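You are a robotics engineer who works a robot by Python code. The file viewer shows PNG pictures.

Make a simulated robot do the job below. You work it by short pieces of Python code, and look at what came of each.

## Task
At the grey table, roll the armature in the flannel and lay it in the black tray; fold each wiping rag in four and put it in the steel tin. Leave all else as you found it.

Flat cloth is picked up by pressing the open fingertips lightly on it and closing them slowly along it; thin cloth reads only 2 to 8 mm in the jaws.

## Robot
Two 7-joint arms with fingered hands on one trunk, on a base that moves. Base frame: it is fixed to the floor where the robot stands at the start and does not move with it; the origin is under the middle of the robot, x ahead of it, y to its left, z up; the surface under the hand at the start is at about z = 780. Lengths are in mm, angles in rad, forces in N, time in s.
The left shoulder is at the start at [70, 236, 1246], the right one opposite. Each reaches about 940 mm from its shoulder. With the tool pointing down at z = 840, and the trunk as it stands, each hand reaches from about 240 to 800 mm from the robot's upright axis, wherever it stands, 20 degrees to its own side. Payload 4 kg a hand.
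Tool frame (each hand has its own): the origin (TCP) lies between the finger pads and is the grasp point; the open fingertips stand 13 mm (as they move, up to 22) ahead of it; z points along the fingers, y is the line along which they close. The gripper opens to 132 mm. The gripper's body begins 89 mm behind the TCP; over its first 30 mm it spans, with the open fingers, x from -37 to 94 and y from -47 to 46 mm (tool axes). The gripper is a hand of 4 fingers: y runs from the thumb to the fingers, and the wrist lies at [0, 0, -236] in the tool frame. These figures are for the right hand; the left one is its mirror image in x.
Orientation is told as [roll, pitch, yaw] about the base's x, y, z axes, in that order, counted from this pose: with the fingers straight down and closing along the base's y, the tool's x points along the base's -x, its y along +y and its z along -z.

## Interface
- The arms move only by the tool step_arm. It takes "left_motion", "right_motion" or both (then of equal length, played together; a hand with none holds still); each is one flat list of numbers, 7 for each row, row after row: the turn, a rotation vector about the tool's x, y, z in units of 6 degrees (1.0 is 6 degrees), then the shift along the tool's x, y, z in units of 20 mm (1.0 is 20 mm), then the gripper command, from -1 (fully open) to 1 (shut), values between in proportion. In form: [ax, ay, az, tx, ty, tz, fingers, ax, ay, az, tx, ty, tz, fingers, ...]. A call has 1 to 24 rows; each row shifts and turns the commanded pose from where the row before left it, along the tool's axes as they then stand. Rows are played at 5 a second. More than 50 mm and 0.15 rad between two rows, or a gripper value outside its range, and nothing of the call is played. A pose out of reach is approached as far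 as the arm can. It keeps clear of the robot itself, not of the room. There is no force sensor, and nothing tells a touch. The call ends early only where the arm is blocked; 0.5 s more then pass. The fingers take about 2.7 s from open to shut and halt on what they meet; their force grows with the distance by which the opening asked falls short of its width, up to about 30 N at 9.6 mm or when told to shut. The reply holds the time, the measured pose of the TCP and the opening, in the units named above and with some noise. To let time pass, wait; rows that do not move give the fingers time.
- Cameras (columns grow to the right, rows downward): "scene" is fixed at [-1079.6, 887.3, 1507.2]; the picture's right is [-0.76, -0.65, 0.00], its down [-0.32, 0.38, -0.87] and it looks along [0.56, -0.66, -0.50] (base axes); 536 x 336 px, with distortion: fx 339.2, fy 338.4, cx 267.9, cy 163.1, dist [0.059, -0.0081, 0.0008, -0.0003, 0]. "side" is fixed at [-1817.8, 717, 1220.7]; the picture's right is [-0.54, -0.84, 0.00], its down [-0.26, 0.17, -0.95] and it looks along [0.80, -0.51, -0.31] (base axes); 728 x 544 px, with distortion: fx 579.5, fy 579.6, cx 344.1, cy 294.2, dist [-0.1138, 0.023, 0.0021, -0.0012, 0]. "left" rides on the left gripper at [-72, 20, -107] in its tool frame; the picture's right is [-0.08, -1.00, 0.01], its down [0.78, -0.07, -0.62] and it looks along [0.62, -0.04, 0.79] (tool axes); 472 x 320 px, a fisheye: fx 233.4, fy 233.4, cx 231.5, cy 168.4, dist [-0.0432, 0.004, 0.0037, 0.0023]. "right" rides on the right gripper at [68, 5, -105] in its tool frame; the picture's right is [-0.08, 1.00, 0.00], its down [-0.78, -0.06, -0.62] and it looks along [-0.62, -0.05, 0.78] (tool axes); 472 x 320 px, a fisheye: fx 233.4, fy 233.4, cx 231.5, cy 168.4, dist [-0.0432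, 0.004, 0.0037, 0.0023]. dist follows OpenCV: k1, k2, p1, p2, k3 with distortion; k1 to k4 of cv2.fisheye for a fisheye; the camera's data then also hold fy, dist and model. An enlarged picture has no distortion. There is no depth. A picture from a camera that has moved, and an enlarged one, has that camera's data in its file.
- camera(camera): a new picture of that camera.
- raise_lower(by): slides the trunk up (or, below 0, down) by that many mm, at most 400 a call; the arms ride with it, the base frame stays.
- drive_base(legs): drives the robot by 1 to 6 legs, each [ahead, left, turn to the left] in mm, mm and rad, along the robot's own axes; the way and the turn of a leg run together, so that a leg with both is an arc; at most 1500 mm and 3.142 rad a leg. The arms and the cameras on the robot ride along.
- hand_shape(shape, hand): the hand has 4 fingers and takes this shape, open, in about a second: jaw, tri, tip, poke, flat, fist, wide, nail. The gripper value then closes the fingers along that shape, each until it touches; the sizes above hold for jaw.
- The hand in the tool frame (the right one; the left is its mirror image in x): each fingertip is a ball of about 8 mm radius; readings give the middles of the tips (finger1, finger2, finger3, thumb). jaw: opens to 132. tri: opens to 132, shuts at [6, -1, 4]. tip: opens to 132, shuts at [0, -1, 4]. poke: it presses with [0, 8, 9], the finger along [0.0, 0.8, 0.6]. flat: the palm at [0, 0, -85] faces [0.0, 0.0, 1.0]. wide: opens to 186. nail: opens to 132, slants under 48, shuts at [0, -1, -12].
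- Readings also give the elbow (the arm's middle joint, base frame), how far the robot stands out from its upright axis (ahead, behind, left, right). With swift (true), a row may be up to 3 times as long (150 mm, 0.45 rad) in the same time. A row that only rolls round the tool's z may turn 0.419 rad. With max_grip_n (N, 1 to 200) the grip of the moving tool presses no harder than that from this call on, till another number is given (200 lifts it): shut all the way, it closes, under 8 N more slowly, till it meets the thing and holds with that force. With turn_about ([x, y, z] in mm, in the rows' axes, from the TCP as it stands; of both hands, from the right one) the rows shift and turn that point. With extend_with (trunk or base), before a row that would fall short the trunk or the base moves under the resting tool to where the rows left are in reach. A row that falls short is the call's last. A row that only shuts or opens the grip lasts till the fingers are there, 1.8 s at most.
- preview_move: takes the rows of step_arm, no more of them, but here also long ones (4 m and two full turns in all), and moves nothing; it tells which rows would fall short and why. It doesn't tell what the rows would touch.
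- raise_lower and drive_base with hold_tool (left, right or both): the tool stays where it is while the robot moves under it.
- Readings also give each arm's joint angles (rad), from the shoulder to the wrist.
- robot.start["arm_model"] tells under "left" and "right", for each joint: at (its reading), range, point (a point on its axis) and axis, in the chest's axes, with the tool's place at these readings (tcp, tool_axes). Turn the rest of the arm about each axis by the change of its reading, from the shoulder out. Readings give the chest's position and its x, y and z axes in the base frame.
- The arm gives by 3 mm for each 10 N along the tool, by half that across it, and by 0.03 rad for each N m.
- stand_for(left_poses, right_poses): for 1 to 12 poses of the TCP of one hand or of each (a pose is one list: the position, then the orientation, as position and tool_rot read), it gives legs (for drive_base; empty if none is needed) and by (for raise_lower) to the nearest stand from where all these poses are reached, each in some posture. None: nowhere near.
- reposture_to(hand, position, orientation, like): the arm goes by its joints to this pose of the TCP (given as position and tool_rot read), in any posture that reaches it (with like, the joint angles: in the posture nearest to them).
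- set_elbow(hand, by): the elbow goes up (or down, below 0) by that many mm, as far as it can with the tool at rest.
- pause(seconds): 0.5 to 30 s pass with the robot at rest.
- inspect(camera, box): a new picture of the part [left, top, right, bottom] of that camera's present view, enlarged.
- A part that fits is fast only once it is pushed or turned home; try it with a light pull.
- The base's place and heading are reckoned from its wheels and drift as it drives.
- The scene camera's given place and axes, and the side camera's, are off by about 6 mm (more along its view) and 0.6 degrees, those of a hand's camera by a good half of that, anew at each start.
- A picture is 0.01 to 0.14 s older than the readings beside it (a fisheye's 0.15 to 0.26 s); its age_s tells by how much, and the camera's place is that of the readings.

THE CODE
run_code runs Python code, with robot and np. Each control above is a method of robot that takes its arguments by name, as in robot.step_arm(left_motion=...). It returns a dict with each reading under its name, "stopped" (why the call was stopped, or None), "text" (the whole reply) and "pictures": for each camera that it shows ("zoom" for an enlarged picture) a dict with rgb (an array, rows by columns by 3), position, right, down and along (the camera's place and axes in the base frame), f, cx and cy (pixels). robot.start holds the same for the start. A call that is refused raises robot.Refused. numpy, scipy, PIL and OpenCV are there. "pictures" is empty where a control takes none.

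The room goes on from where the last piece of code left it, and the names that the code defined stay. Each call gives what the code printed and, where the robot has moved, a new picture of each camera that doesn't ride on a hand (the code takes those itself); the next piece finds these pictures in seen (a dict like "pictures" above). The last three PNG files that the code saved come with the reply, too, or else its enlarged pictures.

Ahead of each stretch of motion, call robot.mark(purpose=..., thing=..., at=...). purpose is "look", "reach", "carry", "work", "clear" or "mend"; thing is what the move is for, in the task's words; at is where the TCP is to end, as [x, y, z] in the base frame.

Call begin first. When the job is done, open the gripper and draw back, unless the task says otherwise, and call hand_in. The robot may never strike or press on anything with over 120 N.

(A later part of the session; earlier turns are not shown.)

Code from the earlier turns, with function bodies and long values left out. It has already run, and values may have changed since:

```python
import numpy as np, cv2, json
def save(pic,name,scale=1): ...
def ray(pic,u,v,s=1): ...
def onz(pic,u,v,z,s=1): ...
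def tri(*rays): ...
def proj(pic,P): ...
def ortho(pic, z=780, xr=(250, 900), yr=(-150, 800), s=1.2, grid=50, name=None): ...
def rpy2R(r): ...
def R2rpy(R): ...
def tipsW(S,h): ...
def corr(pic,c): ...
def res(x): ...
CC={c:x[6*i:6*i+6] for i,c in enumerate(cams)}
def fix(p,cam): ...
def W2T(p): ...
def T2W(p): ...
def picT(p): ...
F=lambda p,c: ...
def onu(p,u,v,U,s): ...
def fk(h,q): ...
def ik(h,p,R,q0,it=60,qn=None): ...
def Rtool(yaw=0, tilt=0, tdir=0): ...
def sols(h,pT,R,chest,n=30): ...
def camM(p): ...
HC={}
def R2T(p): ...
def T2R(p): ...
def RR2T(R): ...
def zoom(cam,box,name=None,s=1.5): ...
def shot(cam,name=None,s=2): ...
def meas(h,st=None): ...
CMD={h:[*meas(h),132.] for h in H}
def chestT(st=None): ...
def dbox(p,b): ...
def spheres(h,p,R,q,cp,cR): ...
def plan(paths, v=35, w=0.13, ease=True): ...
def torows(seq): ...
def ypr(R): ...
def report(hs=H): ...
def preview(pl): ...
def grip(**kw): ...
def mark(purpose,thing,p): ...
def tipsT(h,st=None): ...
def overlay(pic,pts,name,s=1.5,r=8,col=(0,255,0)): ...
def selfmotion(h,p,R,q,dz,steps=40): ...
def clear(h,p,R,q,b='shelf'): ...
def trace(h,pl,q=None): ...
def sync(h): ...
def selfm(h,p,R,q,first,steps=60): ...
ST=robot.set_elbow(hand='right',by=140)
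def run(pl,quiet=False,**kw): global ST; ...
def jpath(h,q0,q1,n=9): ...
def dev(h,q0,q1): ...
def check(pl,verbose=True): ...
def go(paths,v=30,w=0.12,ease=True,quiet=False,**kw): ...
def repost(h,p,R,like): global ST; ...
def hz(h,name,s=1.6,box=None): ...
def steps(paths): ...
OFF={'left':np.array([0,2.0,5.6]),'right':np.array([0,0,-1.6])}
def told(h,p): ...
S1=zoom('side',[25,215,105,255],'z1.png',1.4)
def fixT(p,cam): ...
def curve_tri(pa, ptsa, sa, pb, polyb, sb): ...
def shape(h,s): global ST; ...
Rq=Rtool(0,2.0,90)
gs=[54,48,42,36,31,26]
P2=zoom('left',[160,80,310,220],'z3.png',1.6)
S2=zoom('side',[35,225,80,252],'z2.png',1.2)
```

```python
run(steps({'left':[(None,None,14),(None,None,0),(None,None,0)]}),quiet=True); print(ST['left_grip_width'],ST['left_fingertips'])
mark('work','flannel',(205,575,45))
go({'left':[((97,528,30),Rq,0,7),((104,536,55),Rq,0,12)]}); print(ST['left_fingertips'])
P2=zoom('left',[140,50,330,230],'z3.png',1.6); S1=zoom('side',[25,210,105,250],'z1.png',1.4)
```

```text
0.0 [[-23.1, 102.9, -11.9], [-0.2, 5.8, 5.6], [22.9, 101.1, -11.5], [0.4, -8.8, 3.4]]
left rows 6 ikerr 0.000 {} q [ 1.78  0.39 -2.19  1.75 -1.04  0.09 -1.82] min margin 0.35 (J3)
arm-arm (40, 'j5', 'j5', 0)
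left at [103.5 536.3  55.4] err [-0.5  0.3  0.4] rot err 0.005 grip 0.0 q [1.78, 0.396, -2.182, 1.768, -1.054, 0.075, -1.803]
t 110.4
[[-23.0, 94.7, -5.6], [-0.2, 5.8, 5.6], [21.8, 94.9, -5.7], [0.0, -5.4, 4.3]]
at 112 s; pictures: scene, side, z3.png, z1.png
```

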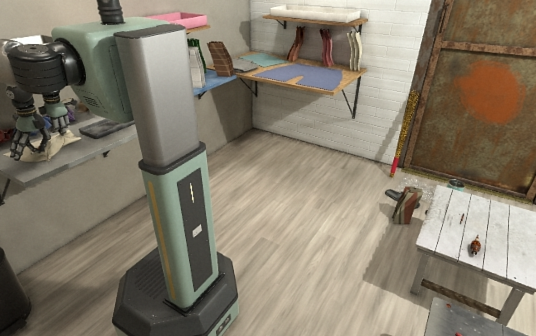

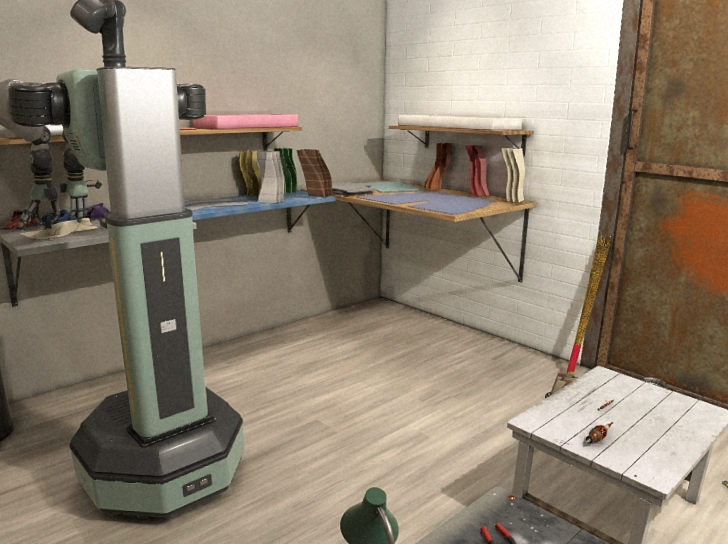

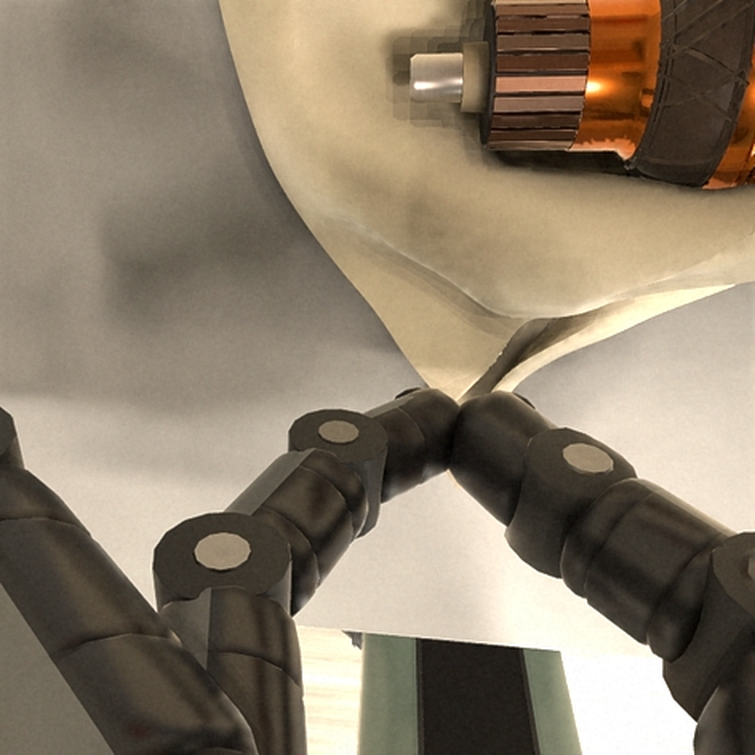

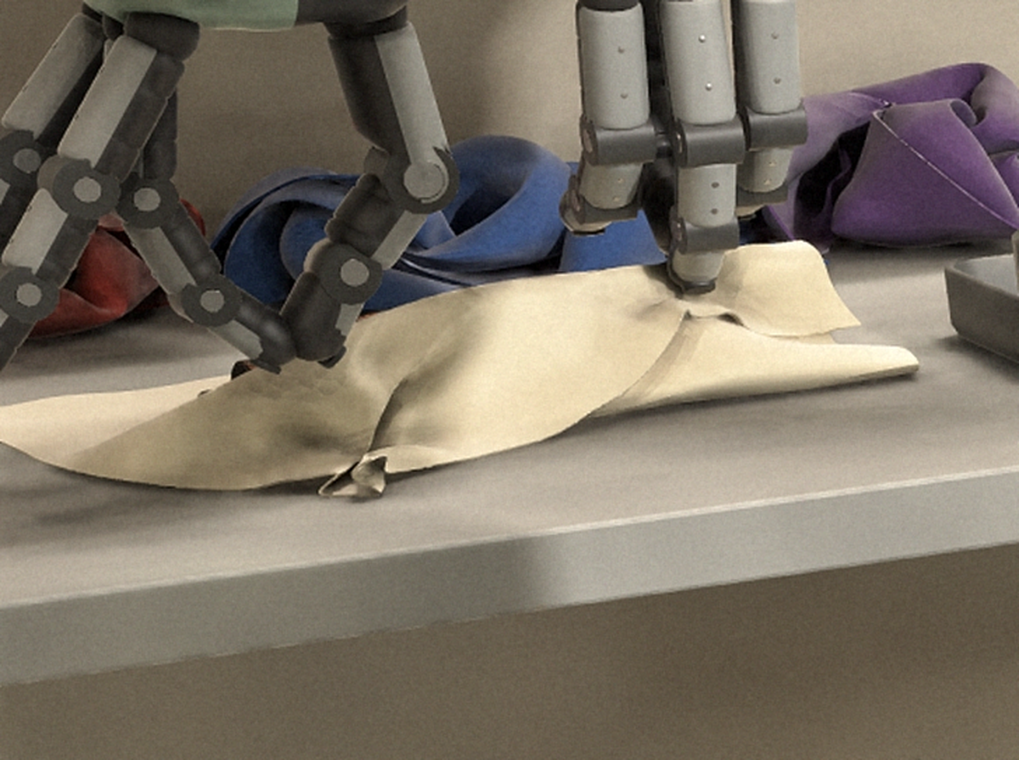

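```python
S2=zoom('scene',[30,135,70,162],'z2.png',2); S1=zoom('side',[40,222,76,248],'z1.png',1.3); P2=zoom('left',[190,80,310,190],'z3.png',1.8)
```

```text
at 116 s; pictures: z2.png, z1.png, z3.png
```

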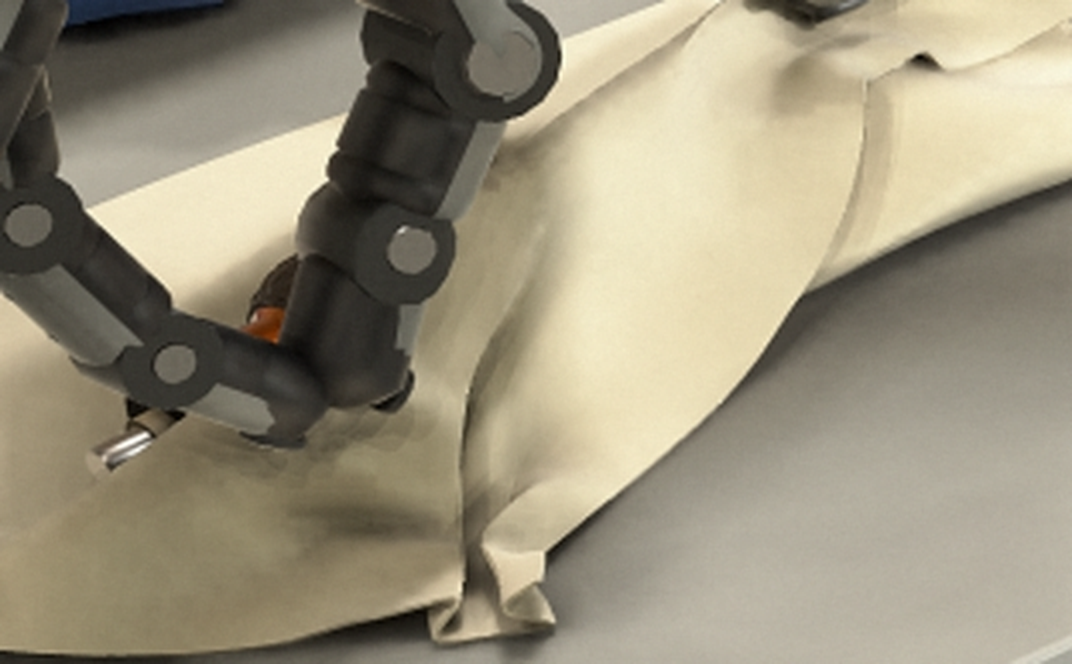

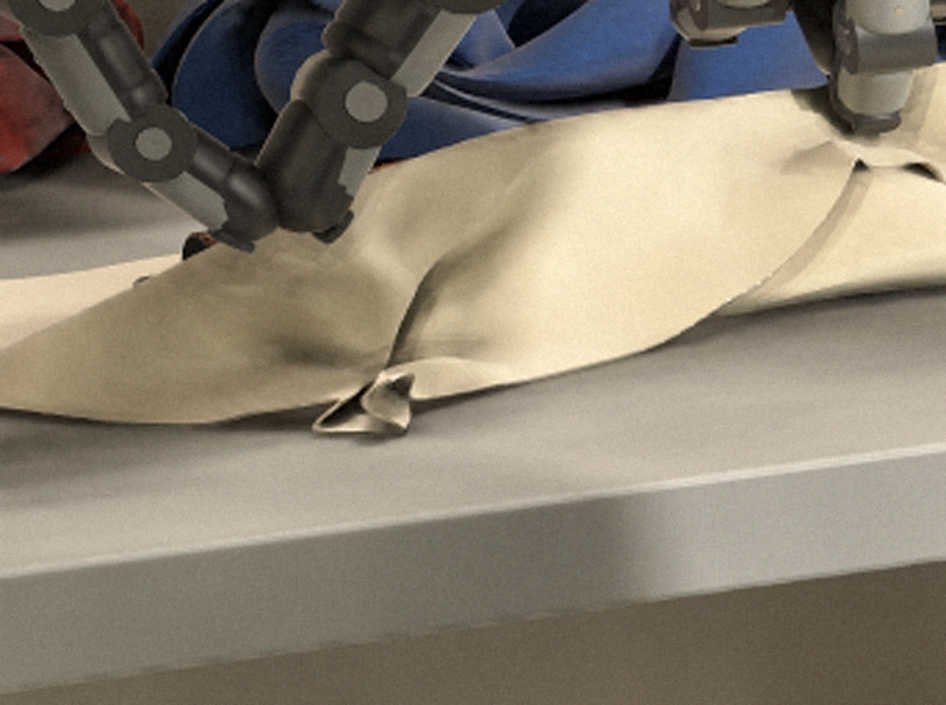

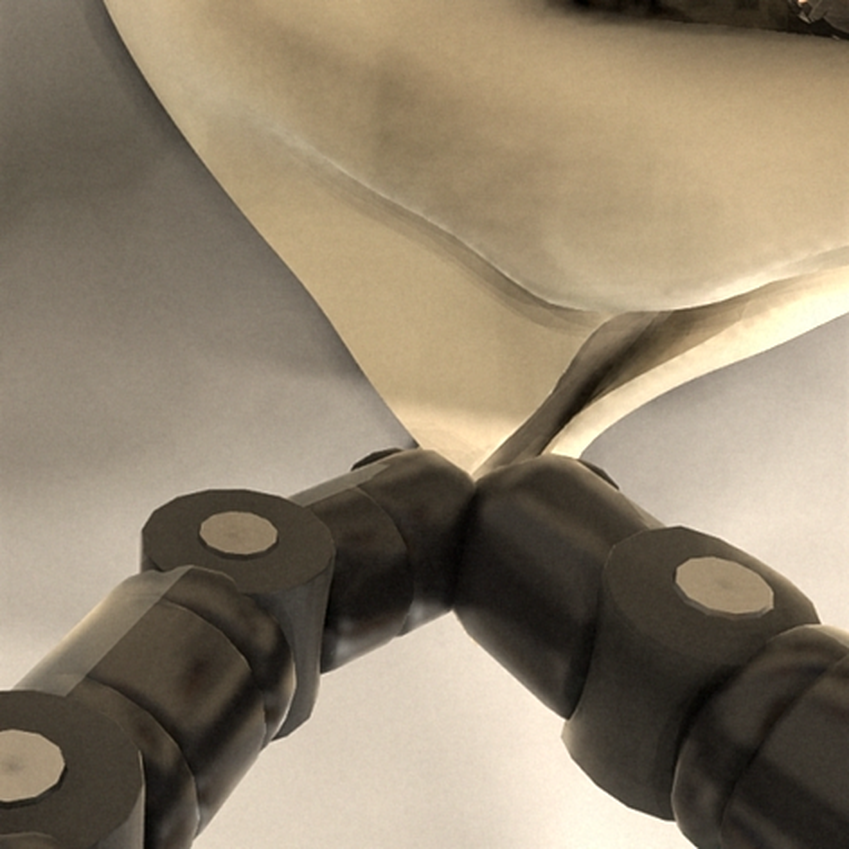

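```python
print(tri(ray(S1,388,365,1.3),ray(S2,463,560,2)),tri(ray(S1,425,280,1.3),ray(S2,470,385,2)))
print([onz(P2,u,v,2,1.8).round() for u,v in [(410,430),(310,295),(200,150),(590,445),(680,385),(840,320)]])
mark('mend','flannel',(108,522,17))
grip(left=76)
Rq=Rtool(0,2.0,90)
go({'left':[((107,525,36),Rq,78,12),((107,524,16.8),Rq,78,6)]},quiet=True); report(['left']); print(tipsT('left'))
P2=zoom('left',[140,50,330,230],'z3.png',1.6); S1=zoom('side',[25,215,105,255],'z1.png',1.3)
```

```text
(array([ 93.  , 524.56,   9.82]), [3.3, 3.3]) (array([125.51, 504.3 ,  21.35]), [0.3, 0.3])
[array([ 94., 539.,   2.]), array([109., 552.,   2.]), array([123., 565.,   2.]), array([ 94., 518.,   2.]), array([102., 510.,   2.]), array([112., 495.,   2.])]
left at [103.4 536.6  55.1] err [-0.6  0.6  0.1] rot err 0.006 grip 76.5 q [1.78, 0.394, -2.182, 1.768, -1.054, 0.075, -1.803]
t 118.3
left at [106.5 523.9  19.3] err [-0.5 -0.1  2.5] rot err 0.006 grip 77.7 q [1.698, 0.349, -2.197, 1.688, -1.007, 0.042, -1.824]
[[129.16 625.93  34.01]
 [106.22 570.81  15.61]
 [ 82.97 622.5   31.52]
 [107.15 475.11  13.94]]
at 120 s; pictures: scene, side, z3.png, z1.png
```

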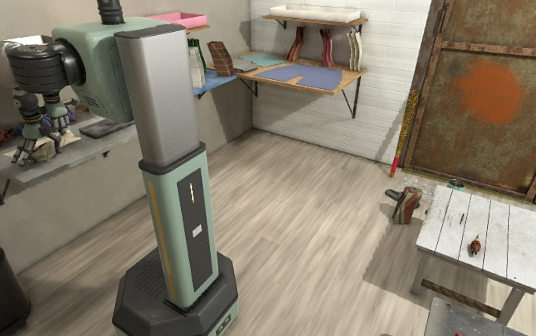

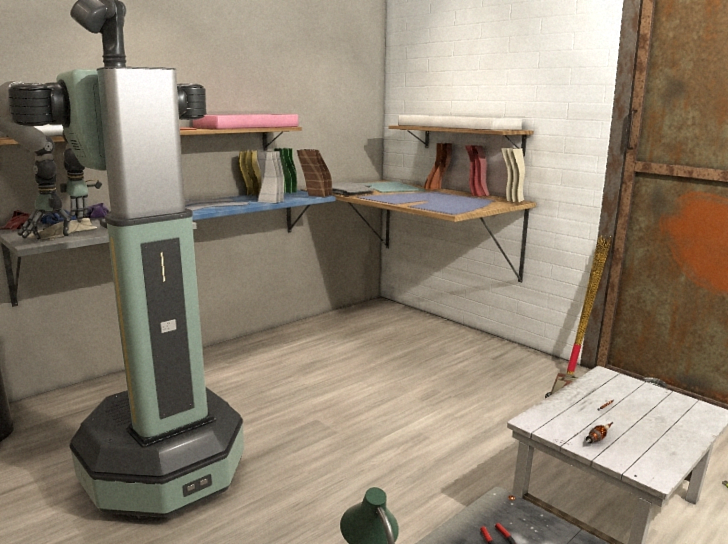

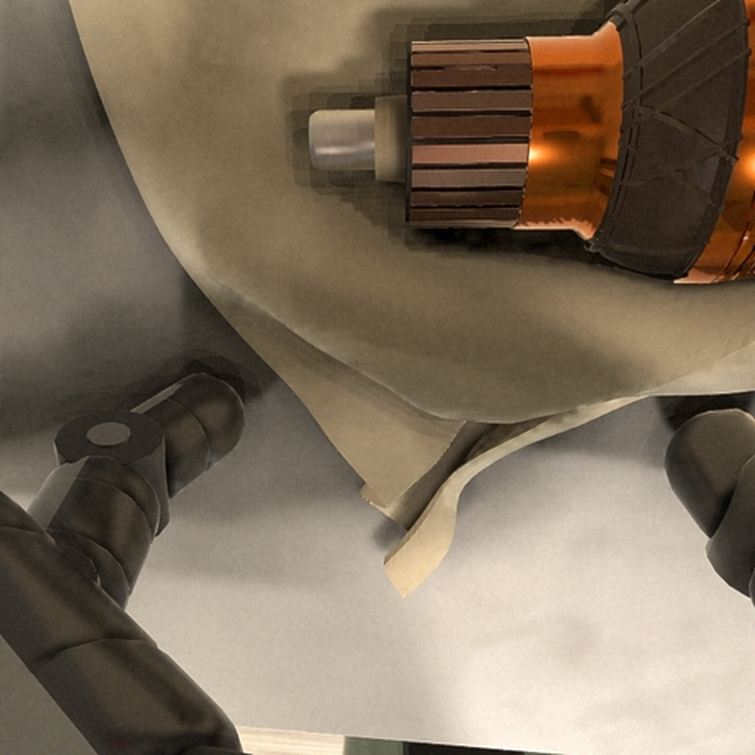

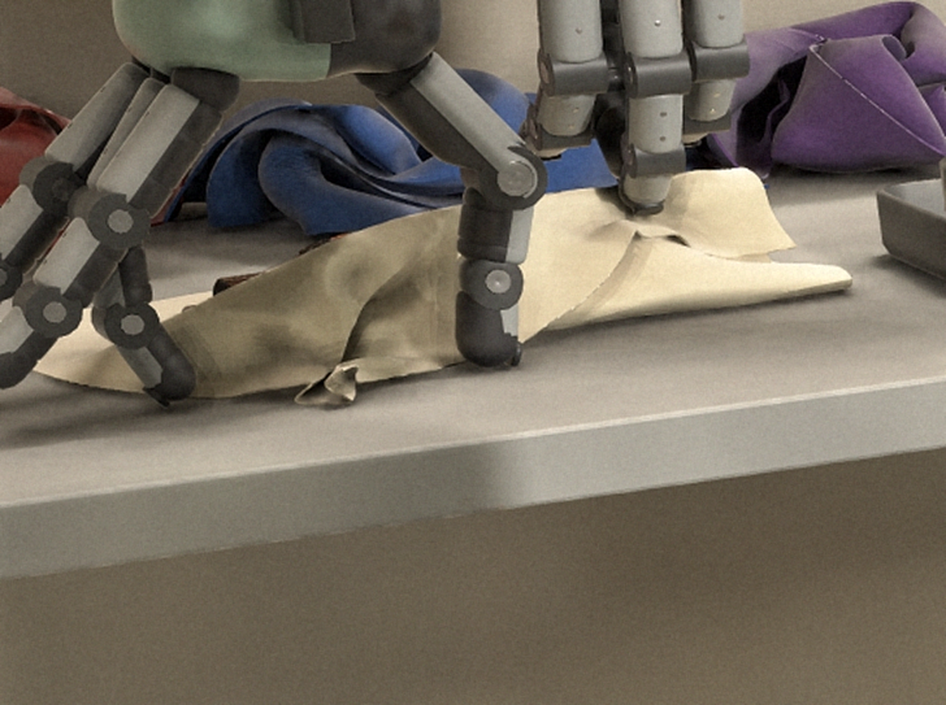

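```python
gs=[71,64,57,50,43,37]; us=[108,110,113,115,116,116]
run(steps({'left':[((u,523,17.2),Rtool(0,1.6+(78-g)*0.025,90),g) for g,u in zip(gs,us)]})); print(tipsT('left'))
P2=zoom('left',[160,70,310,220],'z3.png',1.6); S2=zoom('side',[35,222,80,249],'z2.png',1.2)
```

```text
left at [115.7 520.6  20.1] err [-0.3 -2.4  2.9] rot err 0.012 grip 42.3 q [1.698, 0.328, -2.196, 1.649, -1.014, 0.065, -1.84]
t 121.7
[[138.72 622.53  35.17]
 [116.   548.61  15.25]
 [ 92.51 619.29  32.76]
 [115.6  488.57  15.21]]
at 123 s; pictures: scene, side, z3.png, z2.png
```

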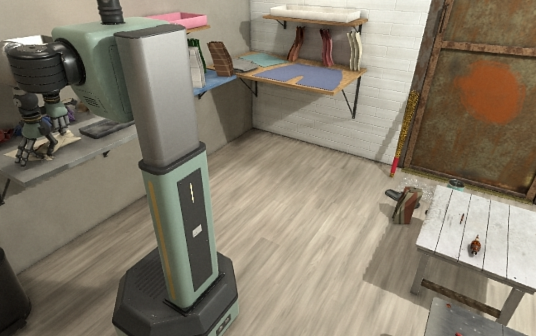

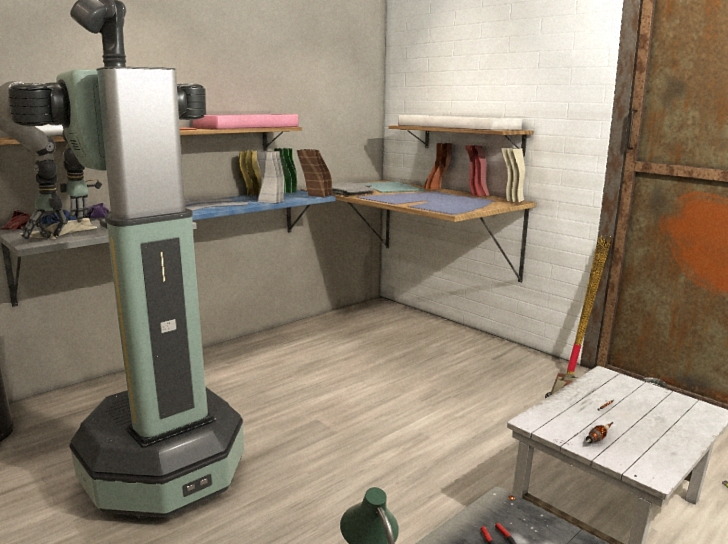

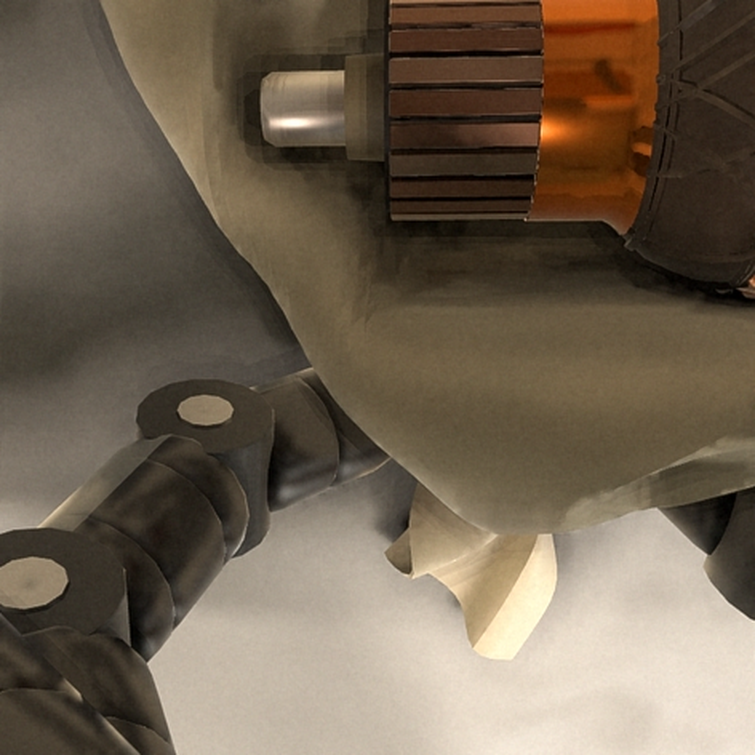

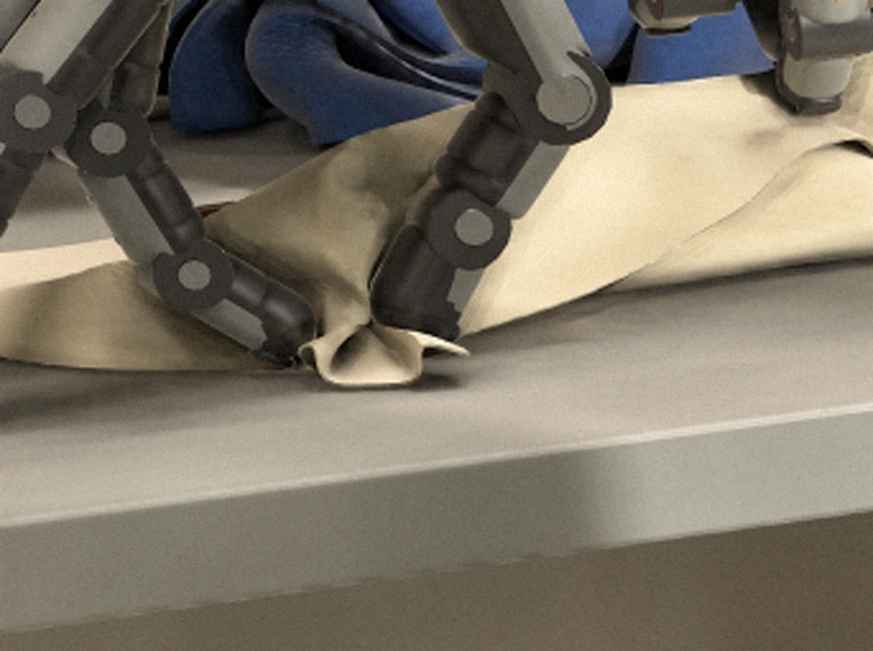

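```python
run(steps({'left':[(None,None,20),(None,None,8),(None,None,0),(None,None,0)]}),quiet=True); print(ST['left_grip_width'],ST['left_fingertips'])
mark('work','flannel',(205,575,45))
go({'left':[((116,524,30),None,0,7),((116,530,50),None,0,12)]}); print(ST['left_fingertips'])
P2=zoom('left',[140,50,330,230],'z3.png',1.4); S1=zoom('side',[25,210,105,250],'z1.png',1.3)
```

```text
0.0 [[-22.9, 102.4, -11.6], [0.1, 7.5, 6.9], [22.8, 102.0, -13.6], [0.3, -11.3, 5.3]]
left rows 5 ikerr 0.000 {} q [ 1.75  0.36 -2.19  1.68 -1.05  0.1  -1.84] min margin 0.36 (J3)
arm-arm (31, 'j5', 'j5', 0)
left at [114.8 529.4  50.8] err [-1.2 -0.6  0.8] rot err 0.003 grip 0.0 q [1.759, 0.361, -2.175, 1.705, -1.061, 0.093, -1.827]
t 125.8
[[-23.3, 83.7, 1.3], [-0.4, 6.5, 7.1], [22.8, 79.2, 3.1], [-0.3, -12.3, 4.8]]
at 126 s; pictures: scene, side, z3.png, z1.png
```

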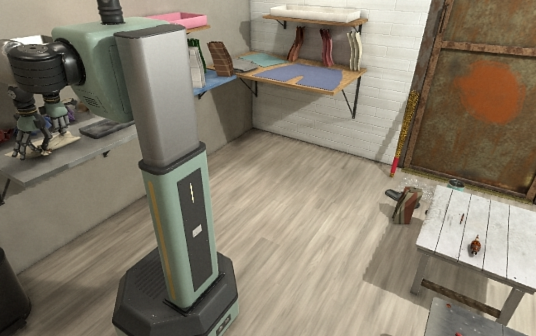

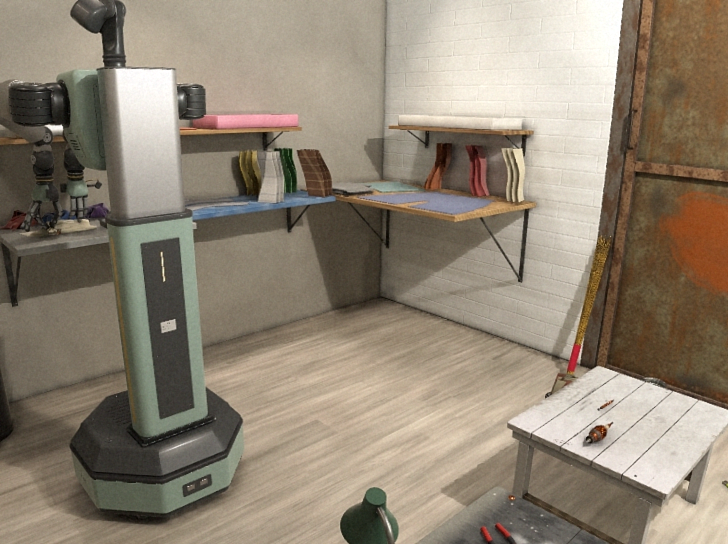

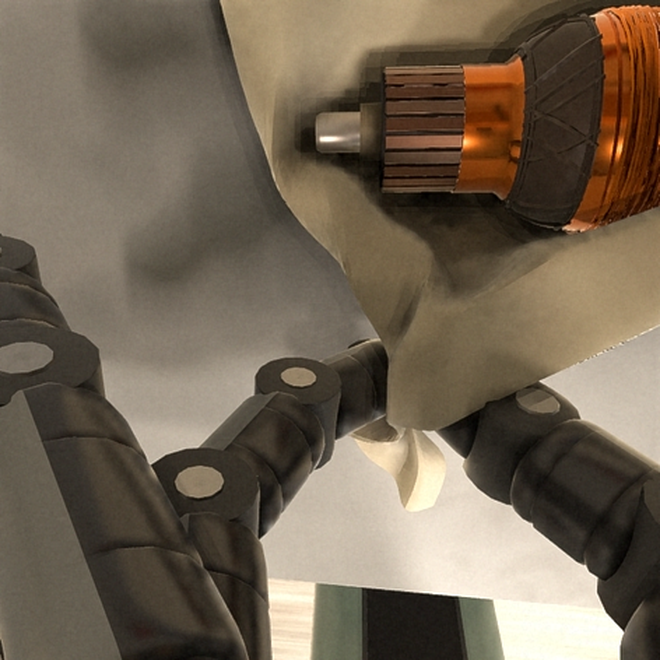

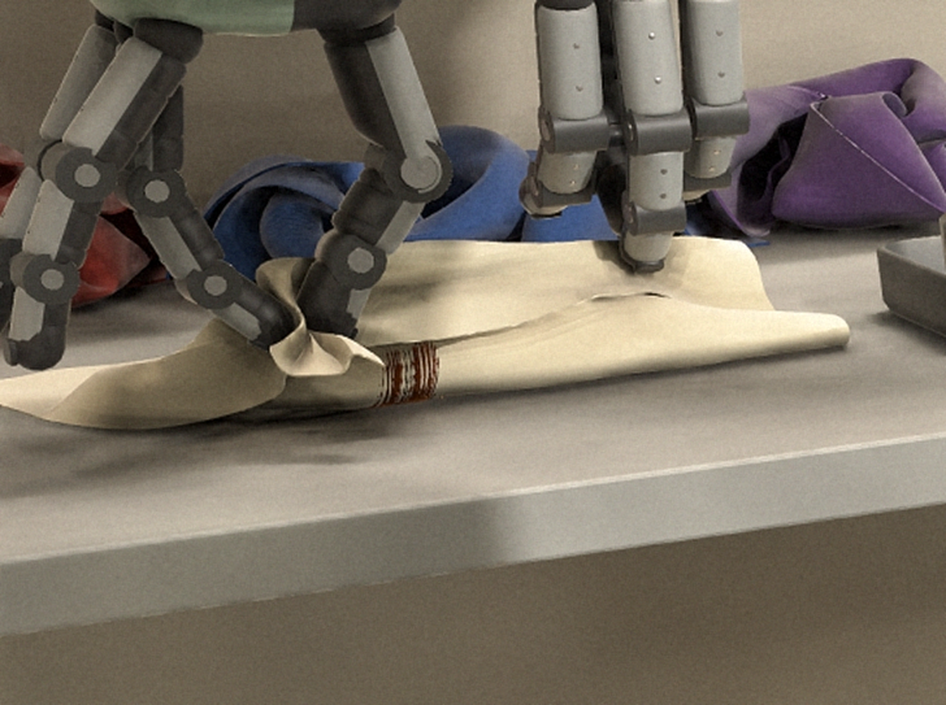

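```python
go({'left':[((128,537,68),Rtool(-8,2,90),0),((155,547,74),Rtool(-16,4,0),0),((186,556,64),Rtool(-24,8,0),0),((212,562,42),Rtool(-30,10,0),0)]},v=14); print(ST['left_fingertips'])
P2=zoom('left',[100,30,380,260],'z3.png',1.8); S1=zoom('side',[15,205,110,255],'z1.png',1.3); S2=zoom('scene',[10,120,90,170],'z2.png',2)
```

```text
left rows 10 ikerr 0.001 {} q [ 1.77  0.36 -2.31  1.5  -0.84  0.07 -2.51] min margin 0.25 (J3)
arm-arm (36, 'j5', 'j5', 0)
left at [211.7 561.7  42.2] err [-0.3 -0.3  0.2] rot err 0.002 grip 0.0 q [1.756, 0.384, -2.262, 1.518, -0.883, 0.042, -2.52]
t 128.4
[[-23.3, 83.7, 1.3], [-0.4, 6.5, 7.1], [23.0, 76.7, 4.5], [-0.3, -12.3, 4.8]]
at 129 s; pictures: scene, side, z3.png, z1.png, z2.png
```

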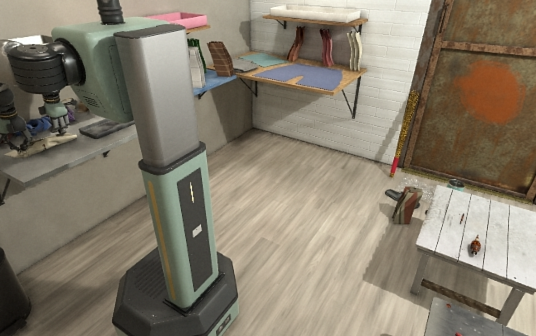

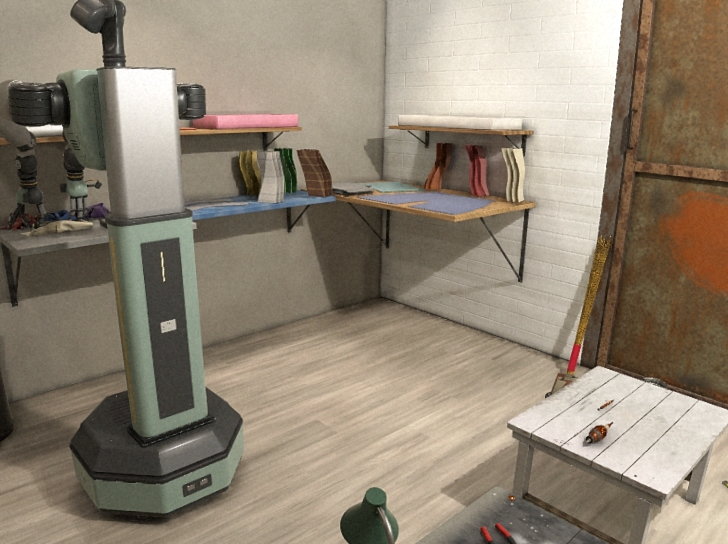

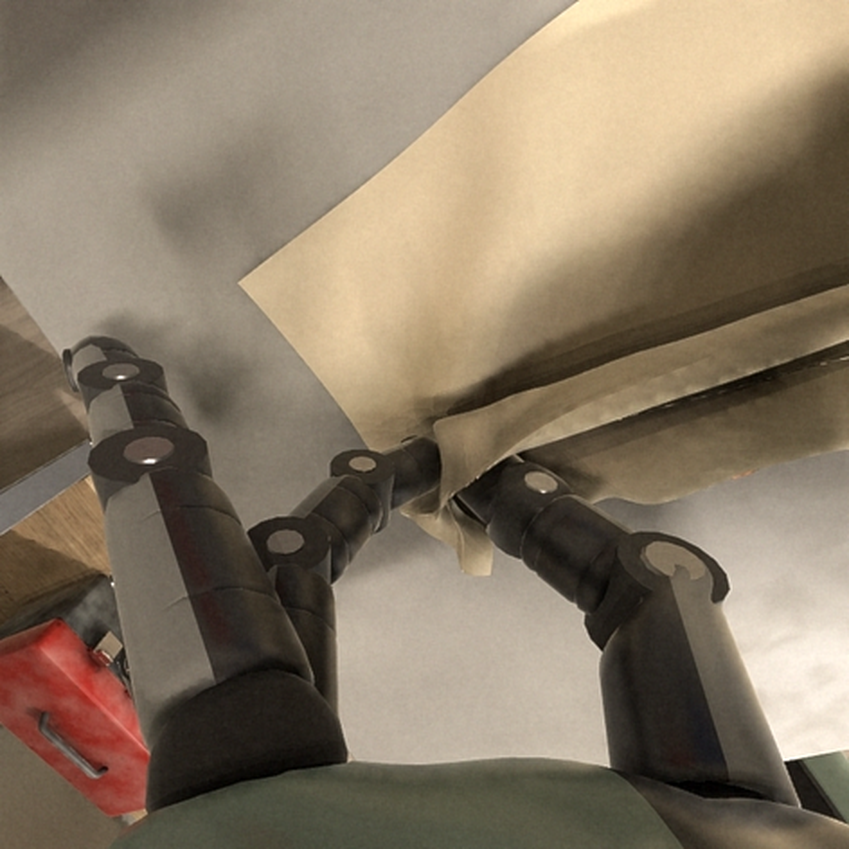

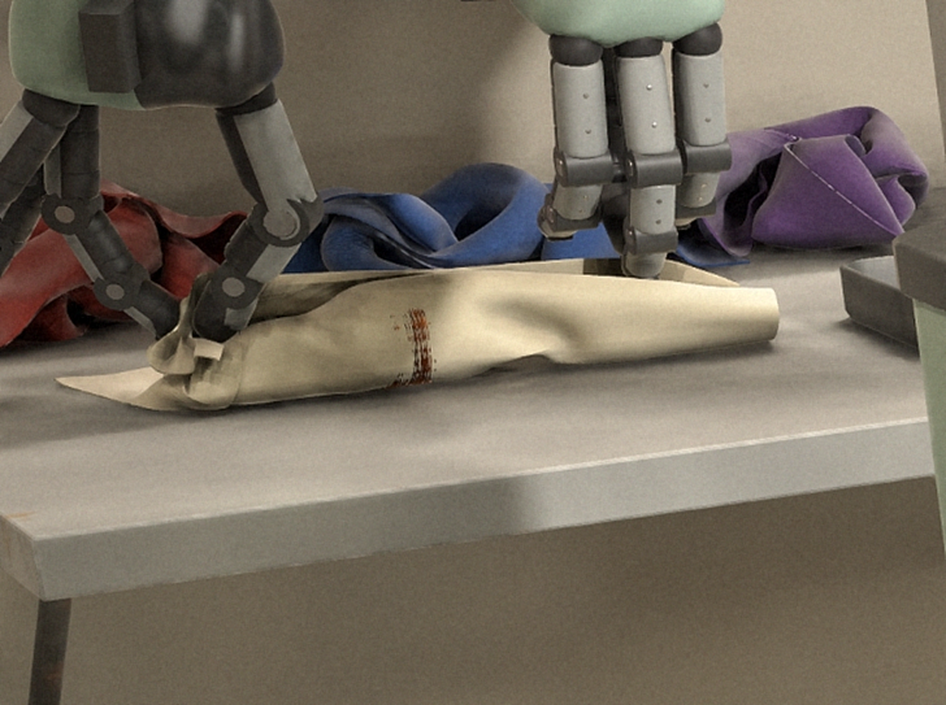

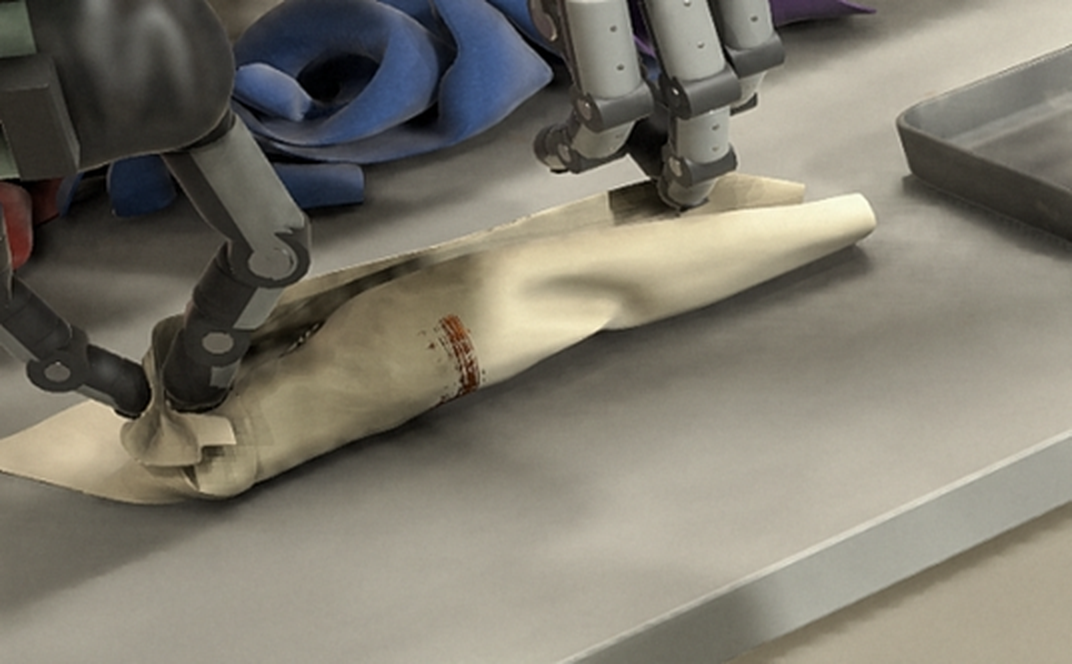

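```python
P1=zoom('right',[120,20,370,250],'z1.png',1.8); P2=zoom('left',[220,90,400,220],'z2.png',2)
print('orange patch',tri(ray(S1,420,345,1.3),ray(S2,460,350,2)))
print('right end fold',tri(ray(S1,777,315,1.3),ray(S2,873,215,2)))
print('ffl',onz(P2 if False else S1,55,378,2,1.3))
```

```text
orange patch (array([181.2 , 486.36,  17.78]), [0.4, 0.4])
right end fold (array([163.01, 354.59,  16.17]), [0.9, 0.9])
ffl [287.77 596.48   2.  ]
at 129 s; pictures: z1.png, z2.png
```

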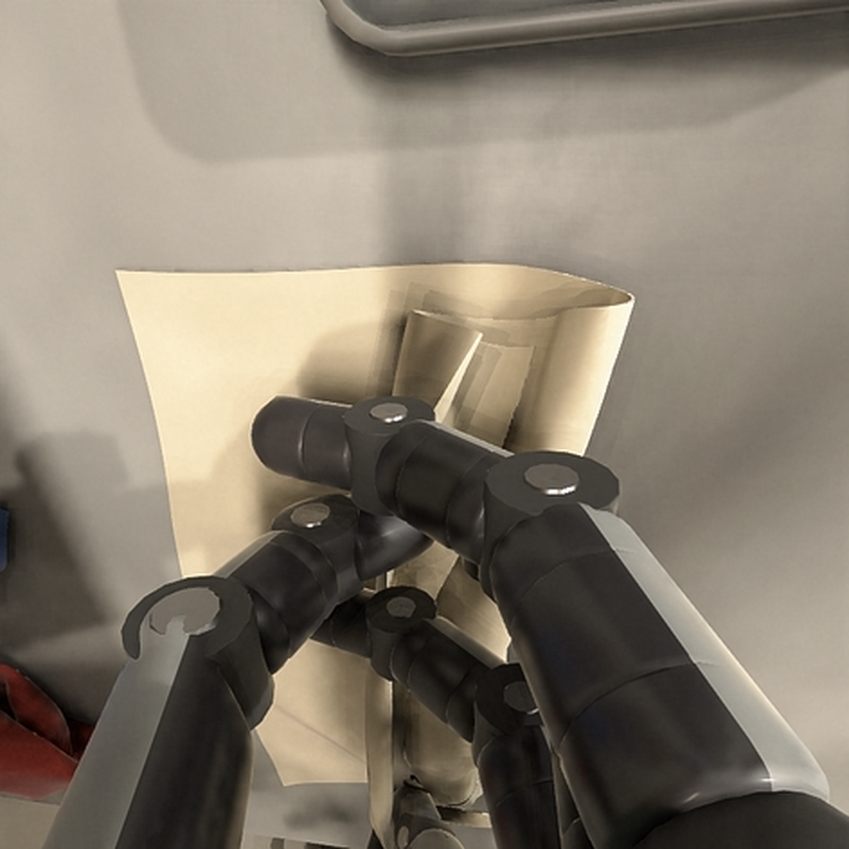

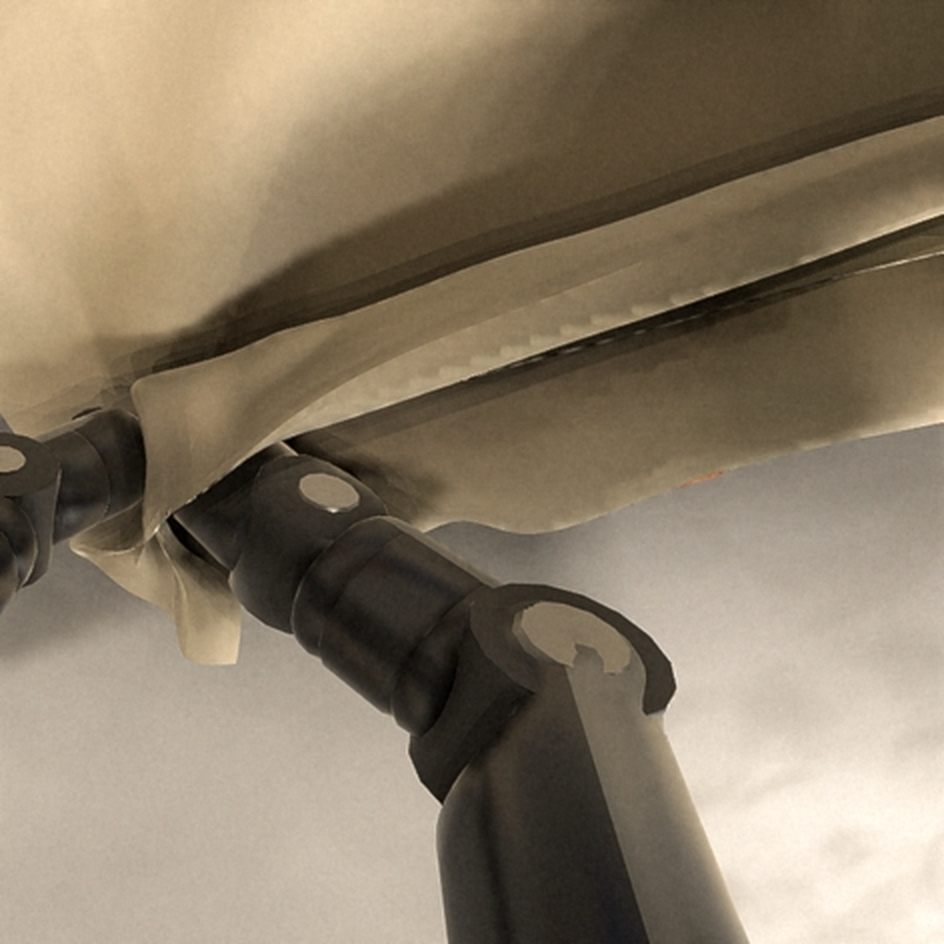

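```python
print(tri(ray(S1,417,312,1.3),ray(S2,452,318,2),ray(P2,705,478,2)))
print([onz(P2,u,v,32,2).round() for u,v in [(530,532),(705,478),(940,424)]])
print('crest',[onz(P2,u,v,32,2).round() for u,v in [(135,380),(500,255),(940,117)]])
print('hem edge',[onz(P2,u,v,40,2).round() for u,v in [(290,440),(650,320),(940,213)]])
print([onz(P1,u,v,z,1.8).round() for u,v,z in [(117,270,2),(285,785,2),(635,298,14),(585,460,14),(410,310,20),(482,336,25)]])
P3=zoom('right',[215,175,295,255],'z1.png',1.8)
```

```text
(array([180.9 , 486.69,  29.62]), [1.4, 1.5, 2.5])
[array([184., 513.,  32.]), array([184., 490.,  32.]), array([180., 463.,  32.])]
crest [array([227., 555.,  32.]), array([224., 508.,  32.]), array([220., 462.,  32.])]
hem edge [array([215., 539.,  40.]), array([213., 497.,  40.]), array([212., 467.,  40.])]
[array([276., 350.,   2.]), array([273., 593.,   2.]), array([152., 358.,  14.]), array([157., 396.,  14.]), array([199., 357.,  20.]), array([183., 361.,  25.])]
at 129 s; pictures: z1.png
```

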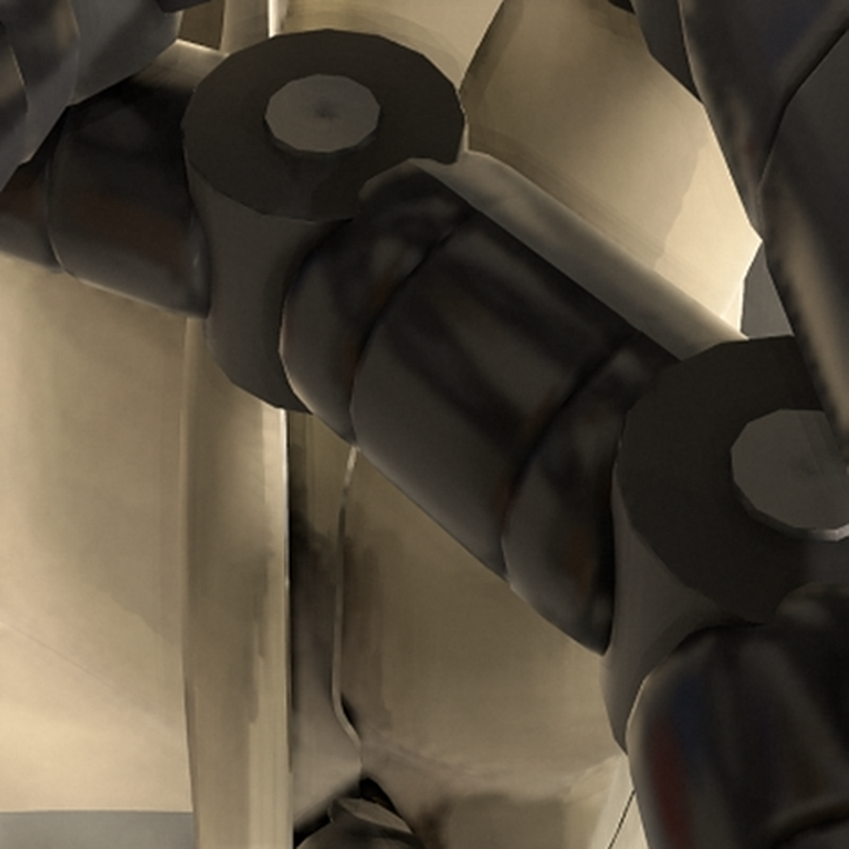

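```python
mark('clear','flannel',(205,400,95))
grip(left=26,right=22); print(ST['left_fingertips'],ST['right_fingertips'])
go({'right':[((210,395,62),None,22,10),((196,415,95),Rtool(90,12,0),14)],'left':[((212,568,62),None,30,10),((195,600,105),Rtool(0,12,0),30)]},v=18)
P1=zoom('right',[120,40,370,270],'z1.png',1.8); P2=zoom('left',[130,30,400,260],'z3.png',1.8); S2=zoom('scene',[10,120,90,170],'z2.png',2)
```

```text
left at [211.3 562.1  42.2] err [-0.7  0.1  0.2] rot err 0.002 grip 29.7 q [1.756, 0.386, -2.262, 1.52, -0.883, 0.04, -2.519]
right at [208.2 394.   45. ] err [-0.8 -1.  -0.4] rot err 0.001 grip 23.4 q [1.588, 0.073, -1.981, 1.258, -1.121, -0.028, -0.36]
t 130.1
[[-23.2, 101.5, -12.0], [0.8, 22.4, 5.1], [23.2, 102.4, -11.9], [-0.1, -25.2, 3.5]] [[23.1, 18.8, 4.9], [-0.5, 18.6, 4.7], [-22.6, 19.1, 5.1], [0.1, -20.5, 2.2]]
left rows 10 ikerr 0.001 {} q [ 1.85  0.57 -2.17  1.69 -1.01 -0.01 -2.04] min margin 0.30 (J3)
right rows 10 ikerr 0.000 {} q [ 1.66  0.06 -1.93  1.34 -1.19 -0.03 -0.28] min margin 0.27 (J5)
right at [194.8 414.1  95.2] err [-1.2 -0.9  0.2] rot err 0.008 grip 13.8 q [1.665, 0.075, -1.916, 1.365, -1.197, -0.038, -0.267]
left at [194.2 600.4 105. ] err [-0.8  0.4  0. ] rot err 0.003 grip 27.6 q [1.847, 0.579, -2.152, 1.712, -1.021, -0.023, -2.03]
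t 133.0
at 133 s; pictures: scene, side, z1.png, z3.png, z2.png
```

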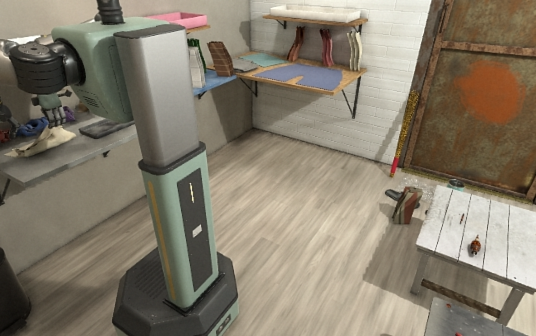

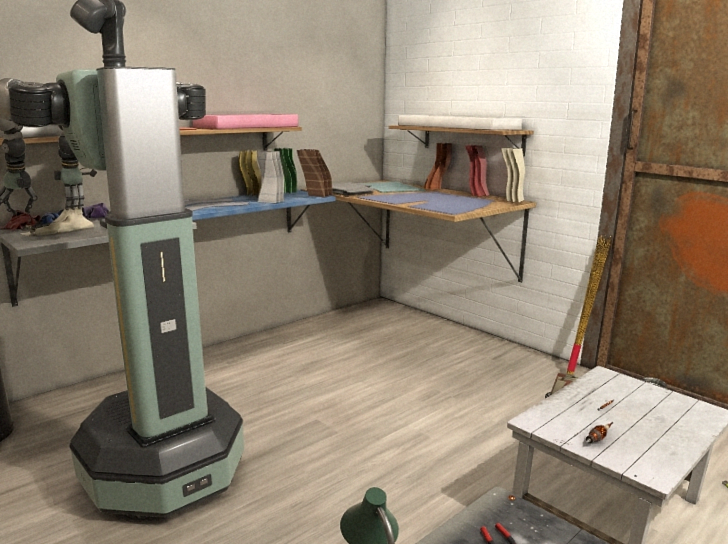

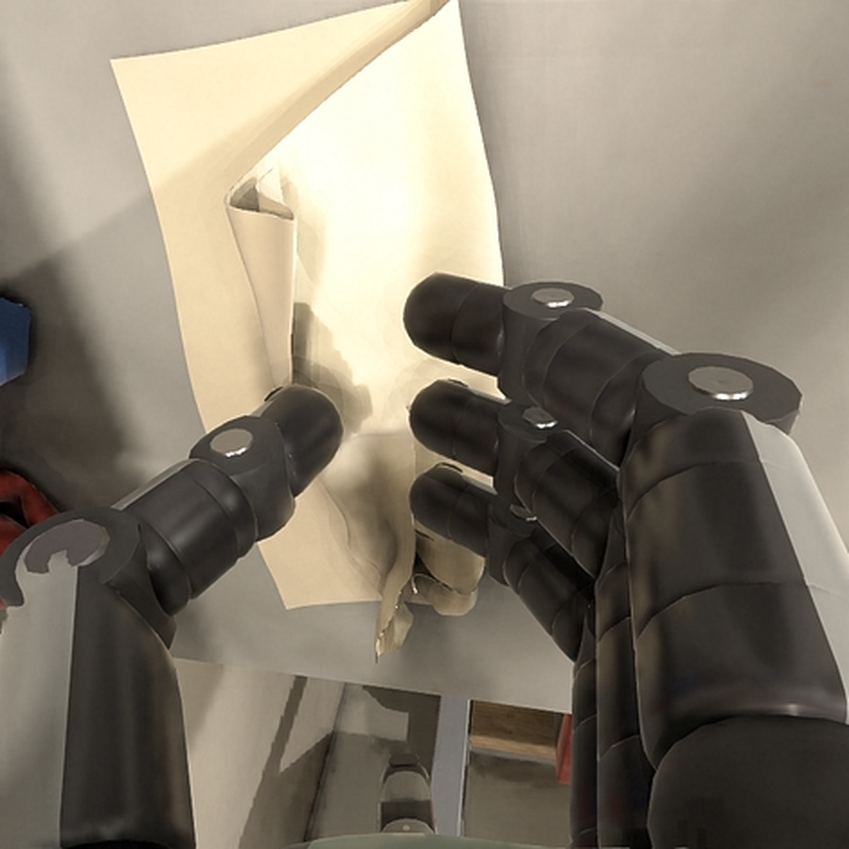

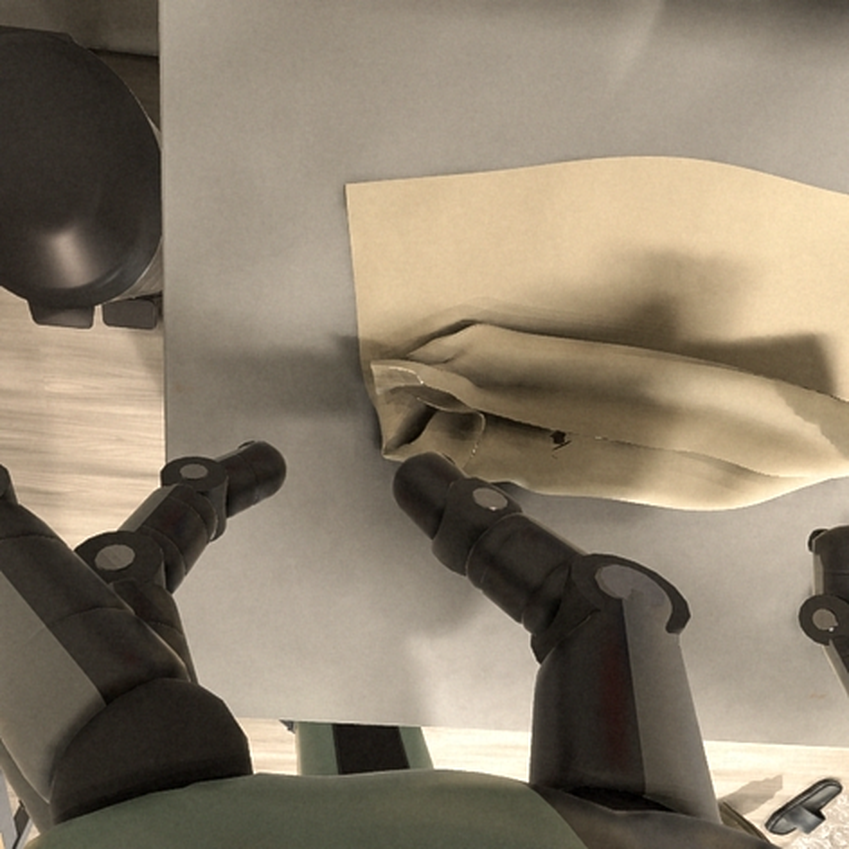

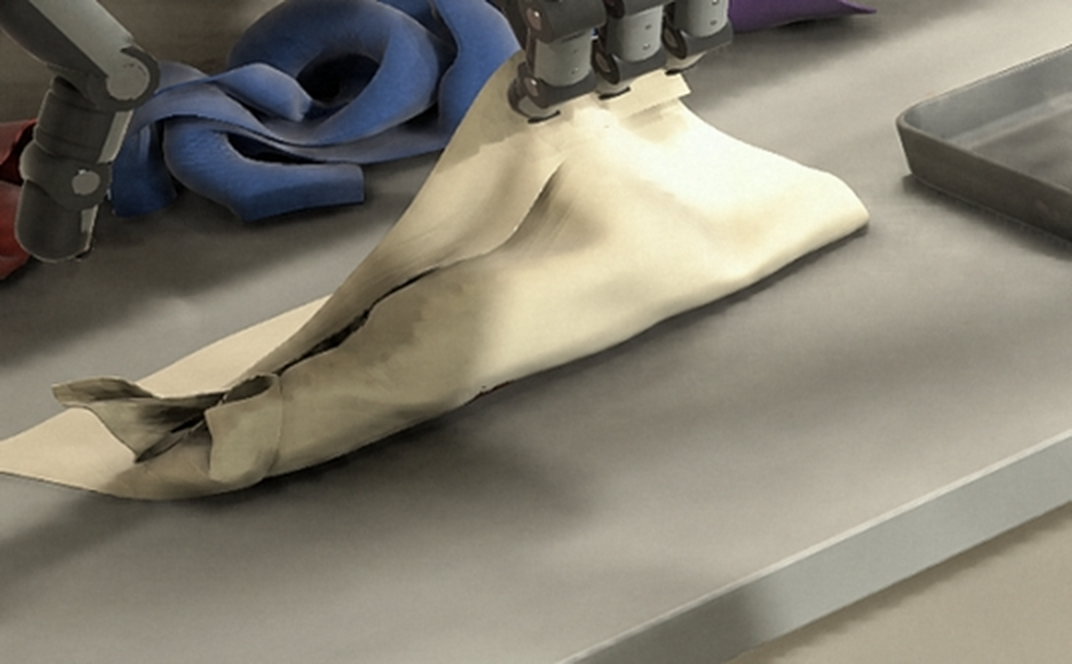

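```python
P1=zoom('right',[175,100,275,200],'z1.png',1.6); P2=zoom('left',[330,110,450,230],'z3.png',1.8); S1=zoom('side',[50,195,100,235],'z2.png',1.2); print(tipsT('right'))
```

```text
[[181.14 391.23  87.13]
 [180.19 414.73  86.9 ]
 [181.14 437.63  86.85]
 [210.81 414.49  94.39]]
at 133 s; pictures: z1.png, z3.png, z2.png
```

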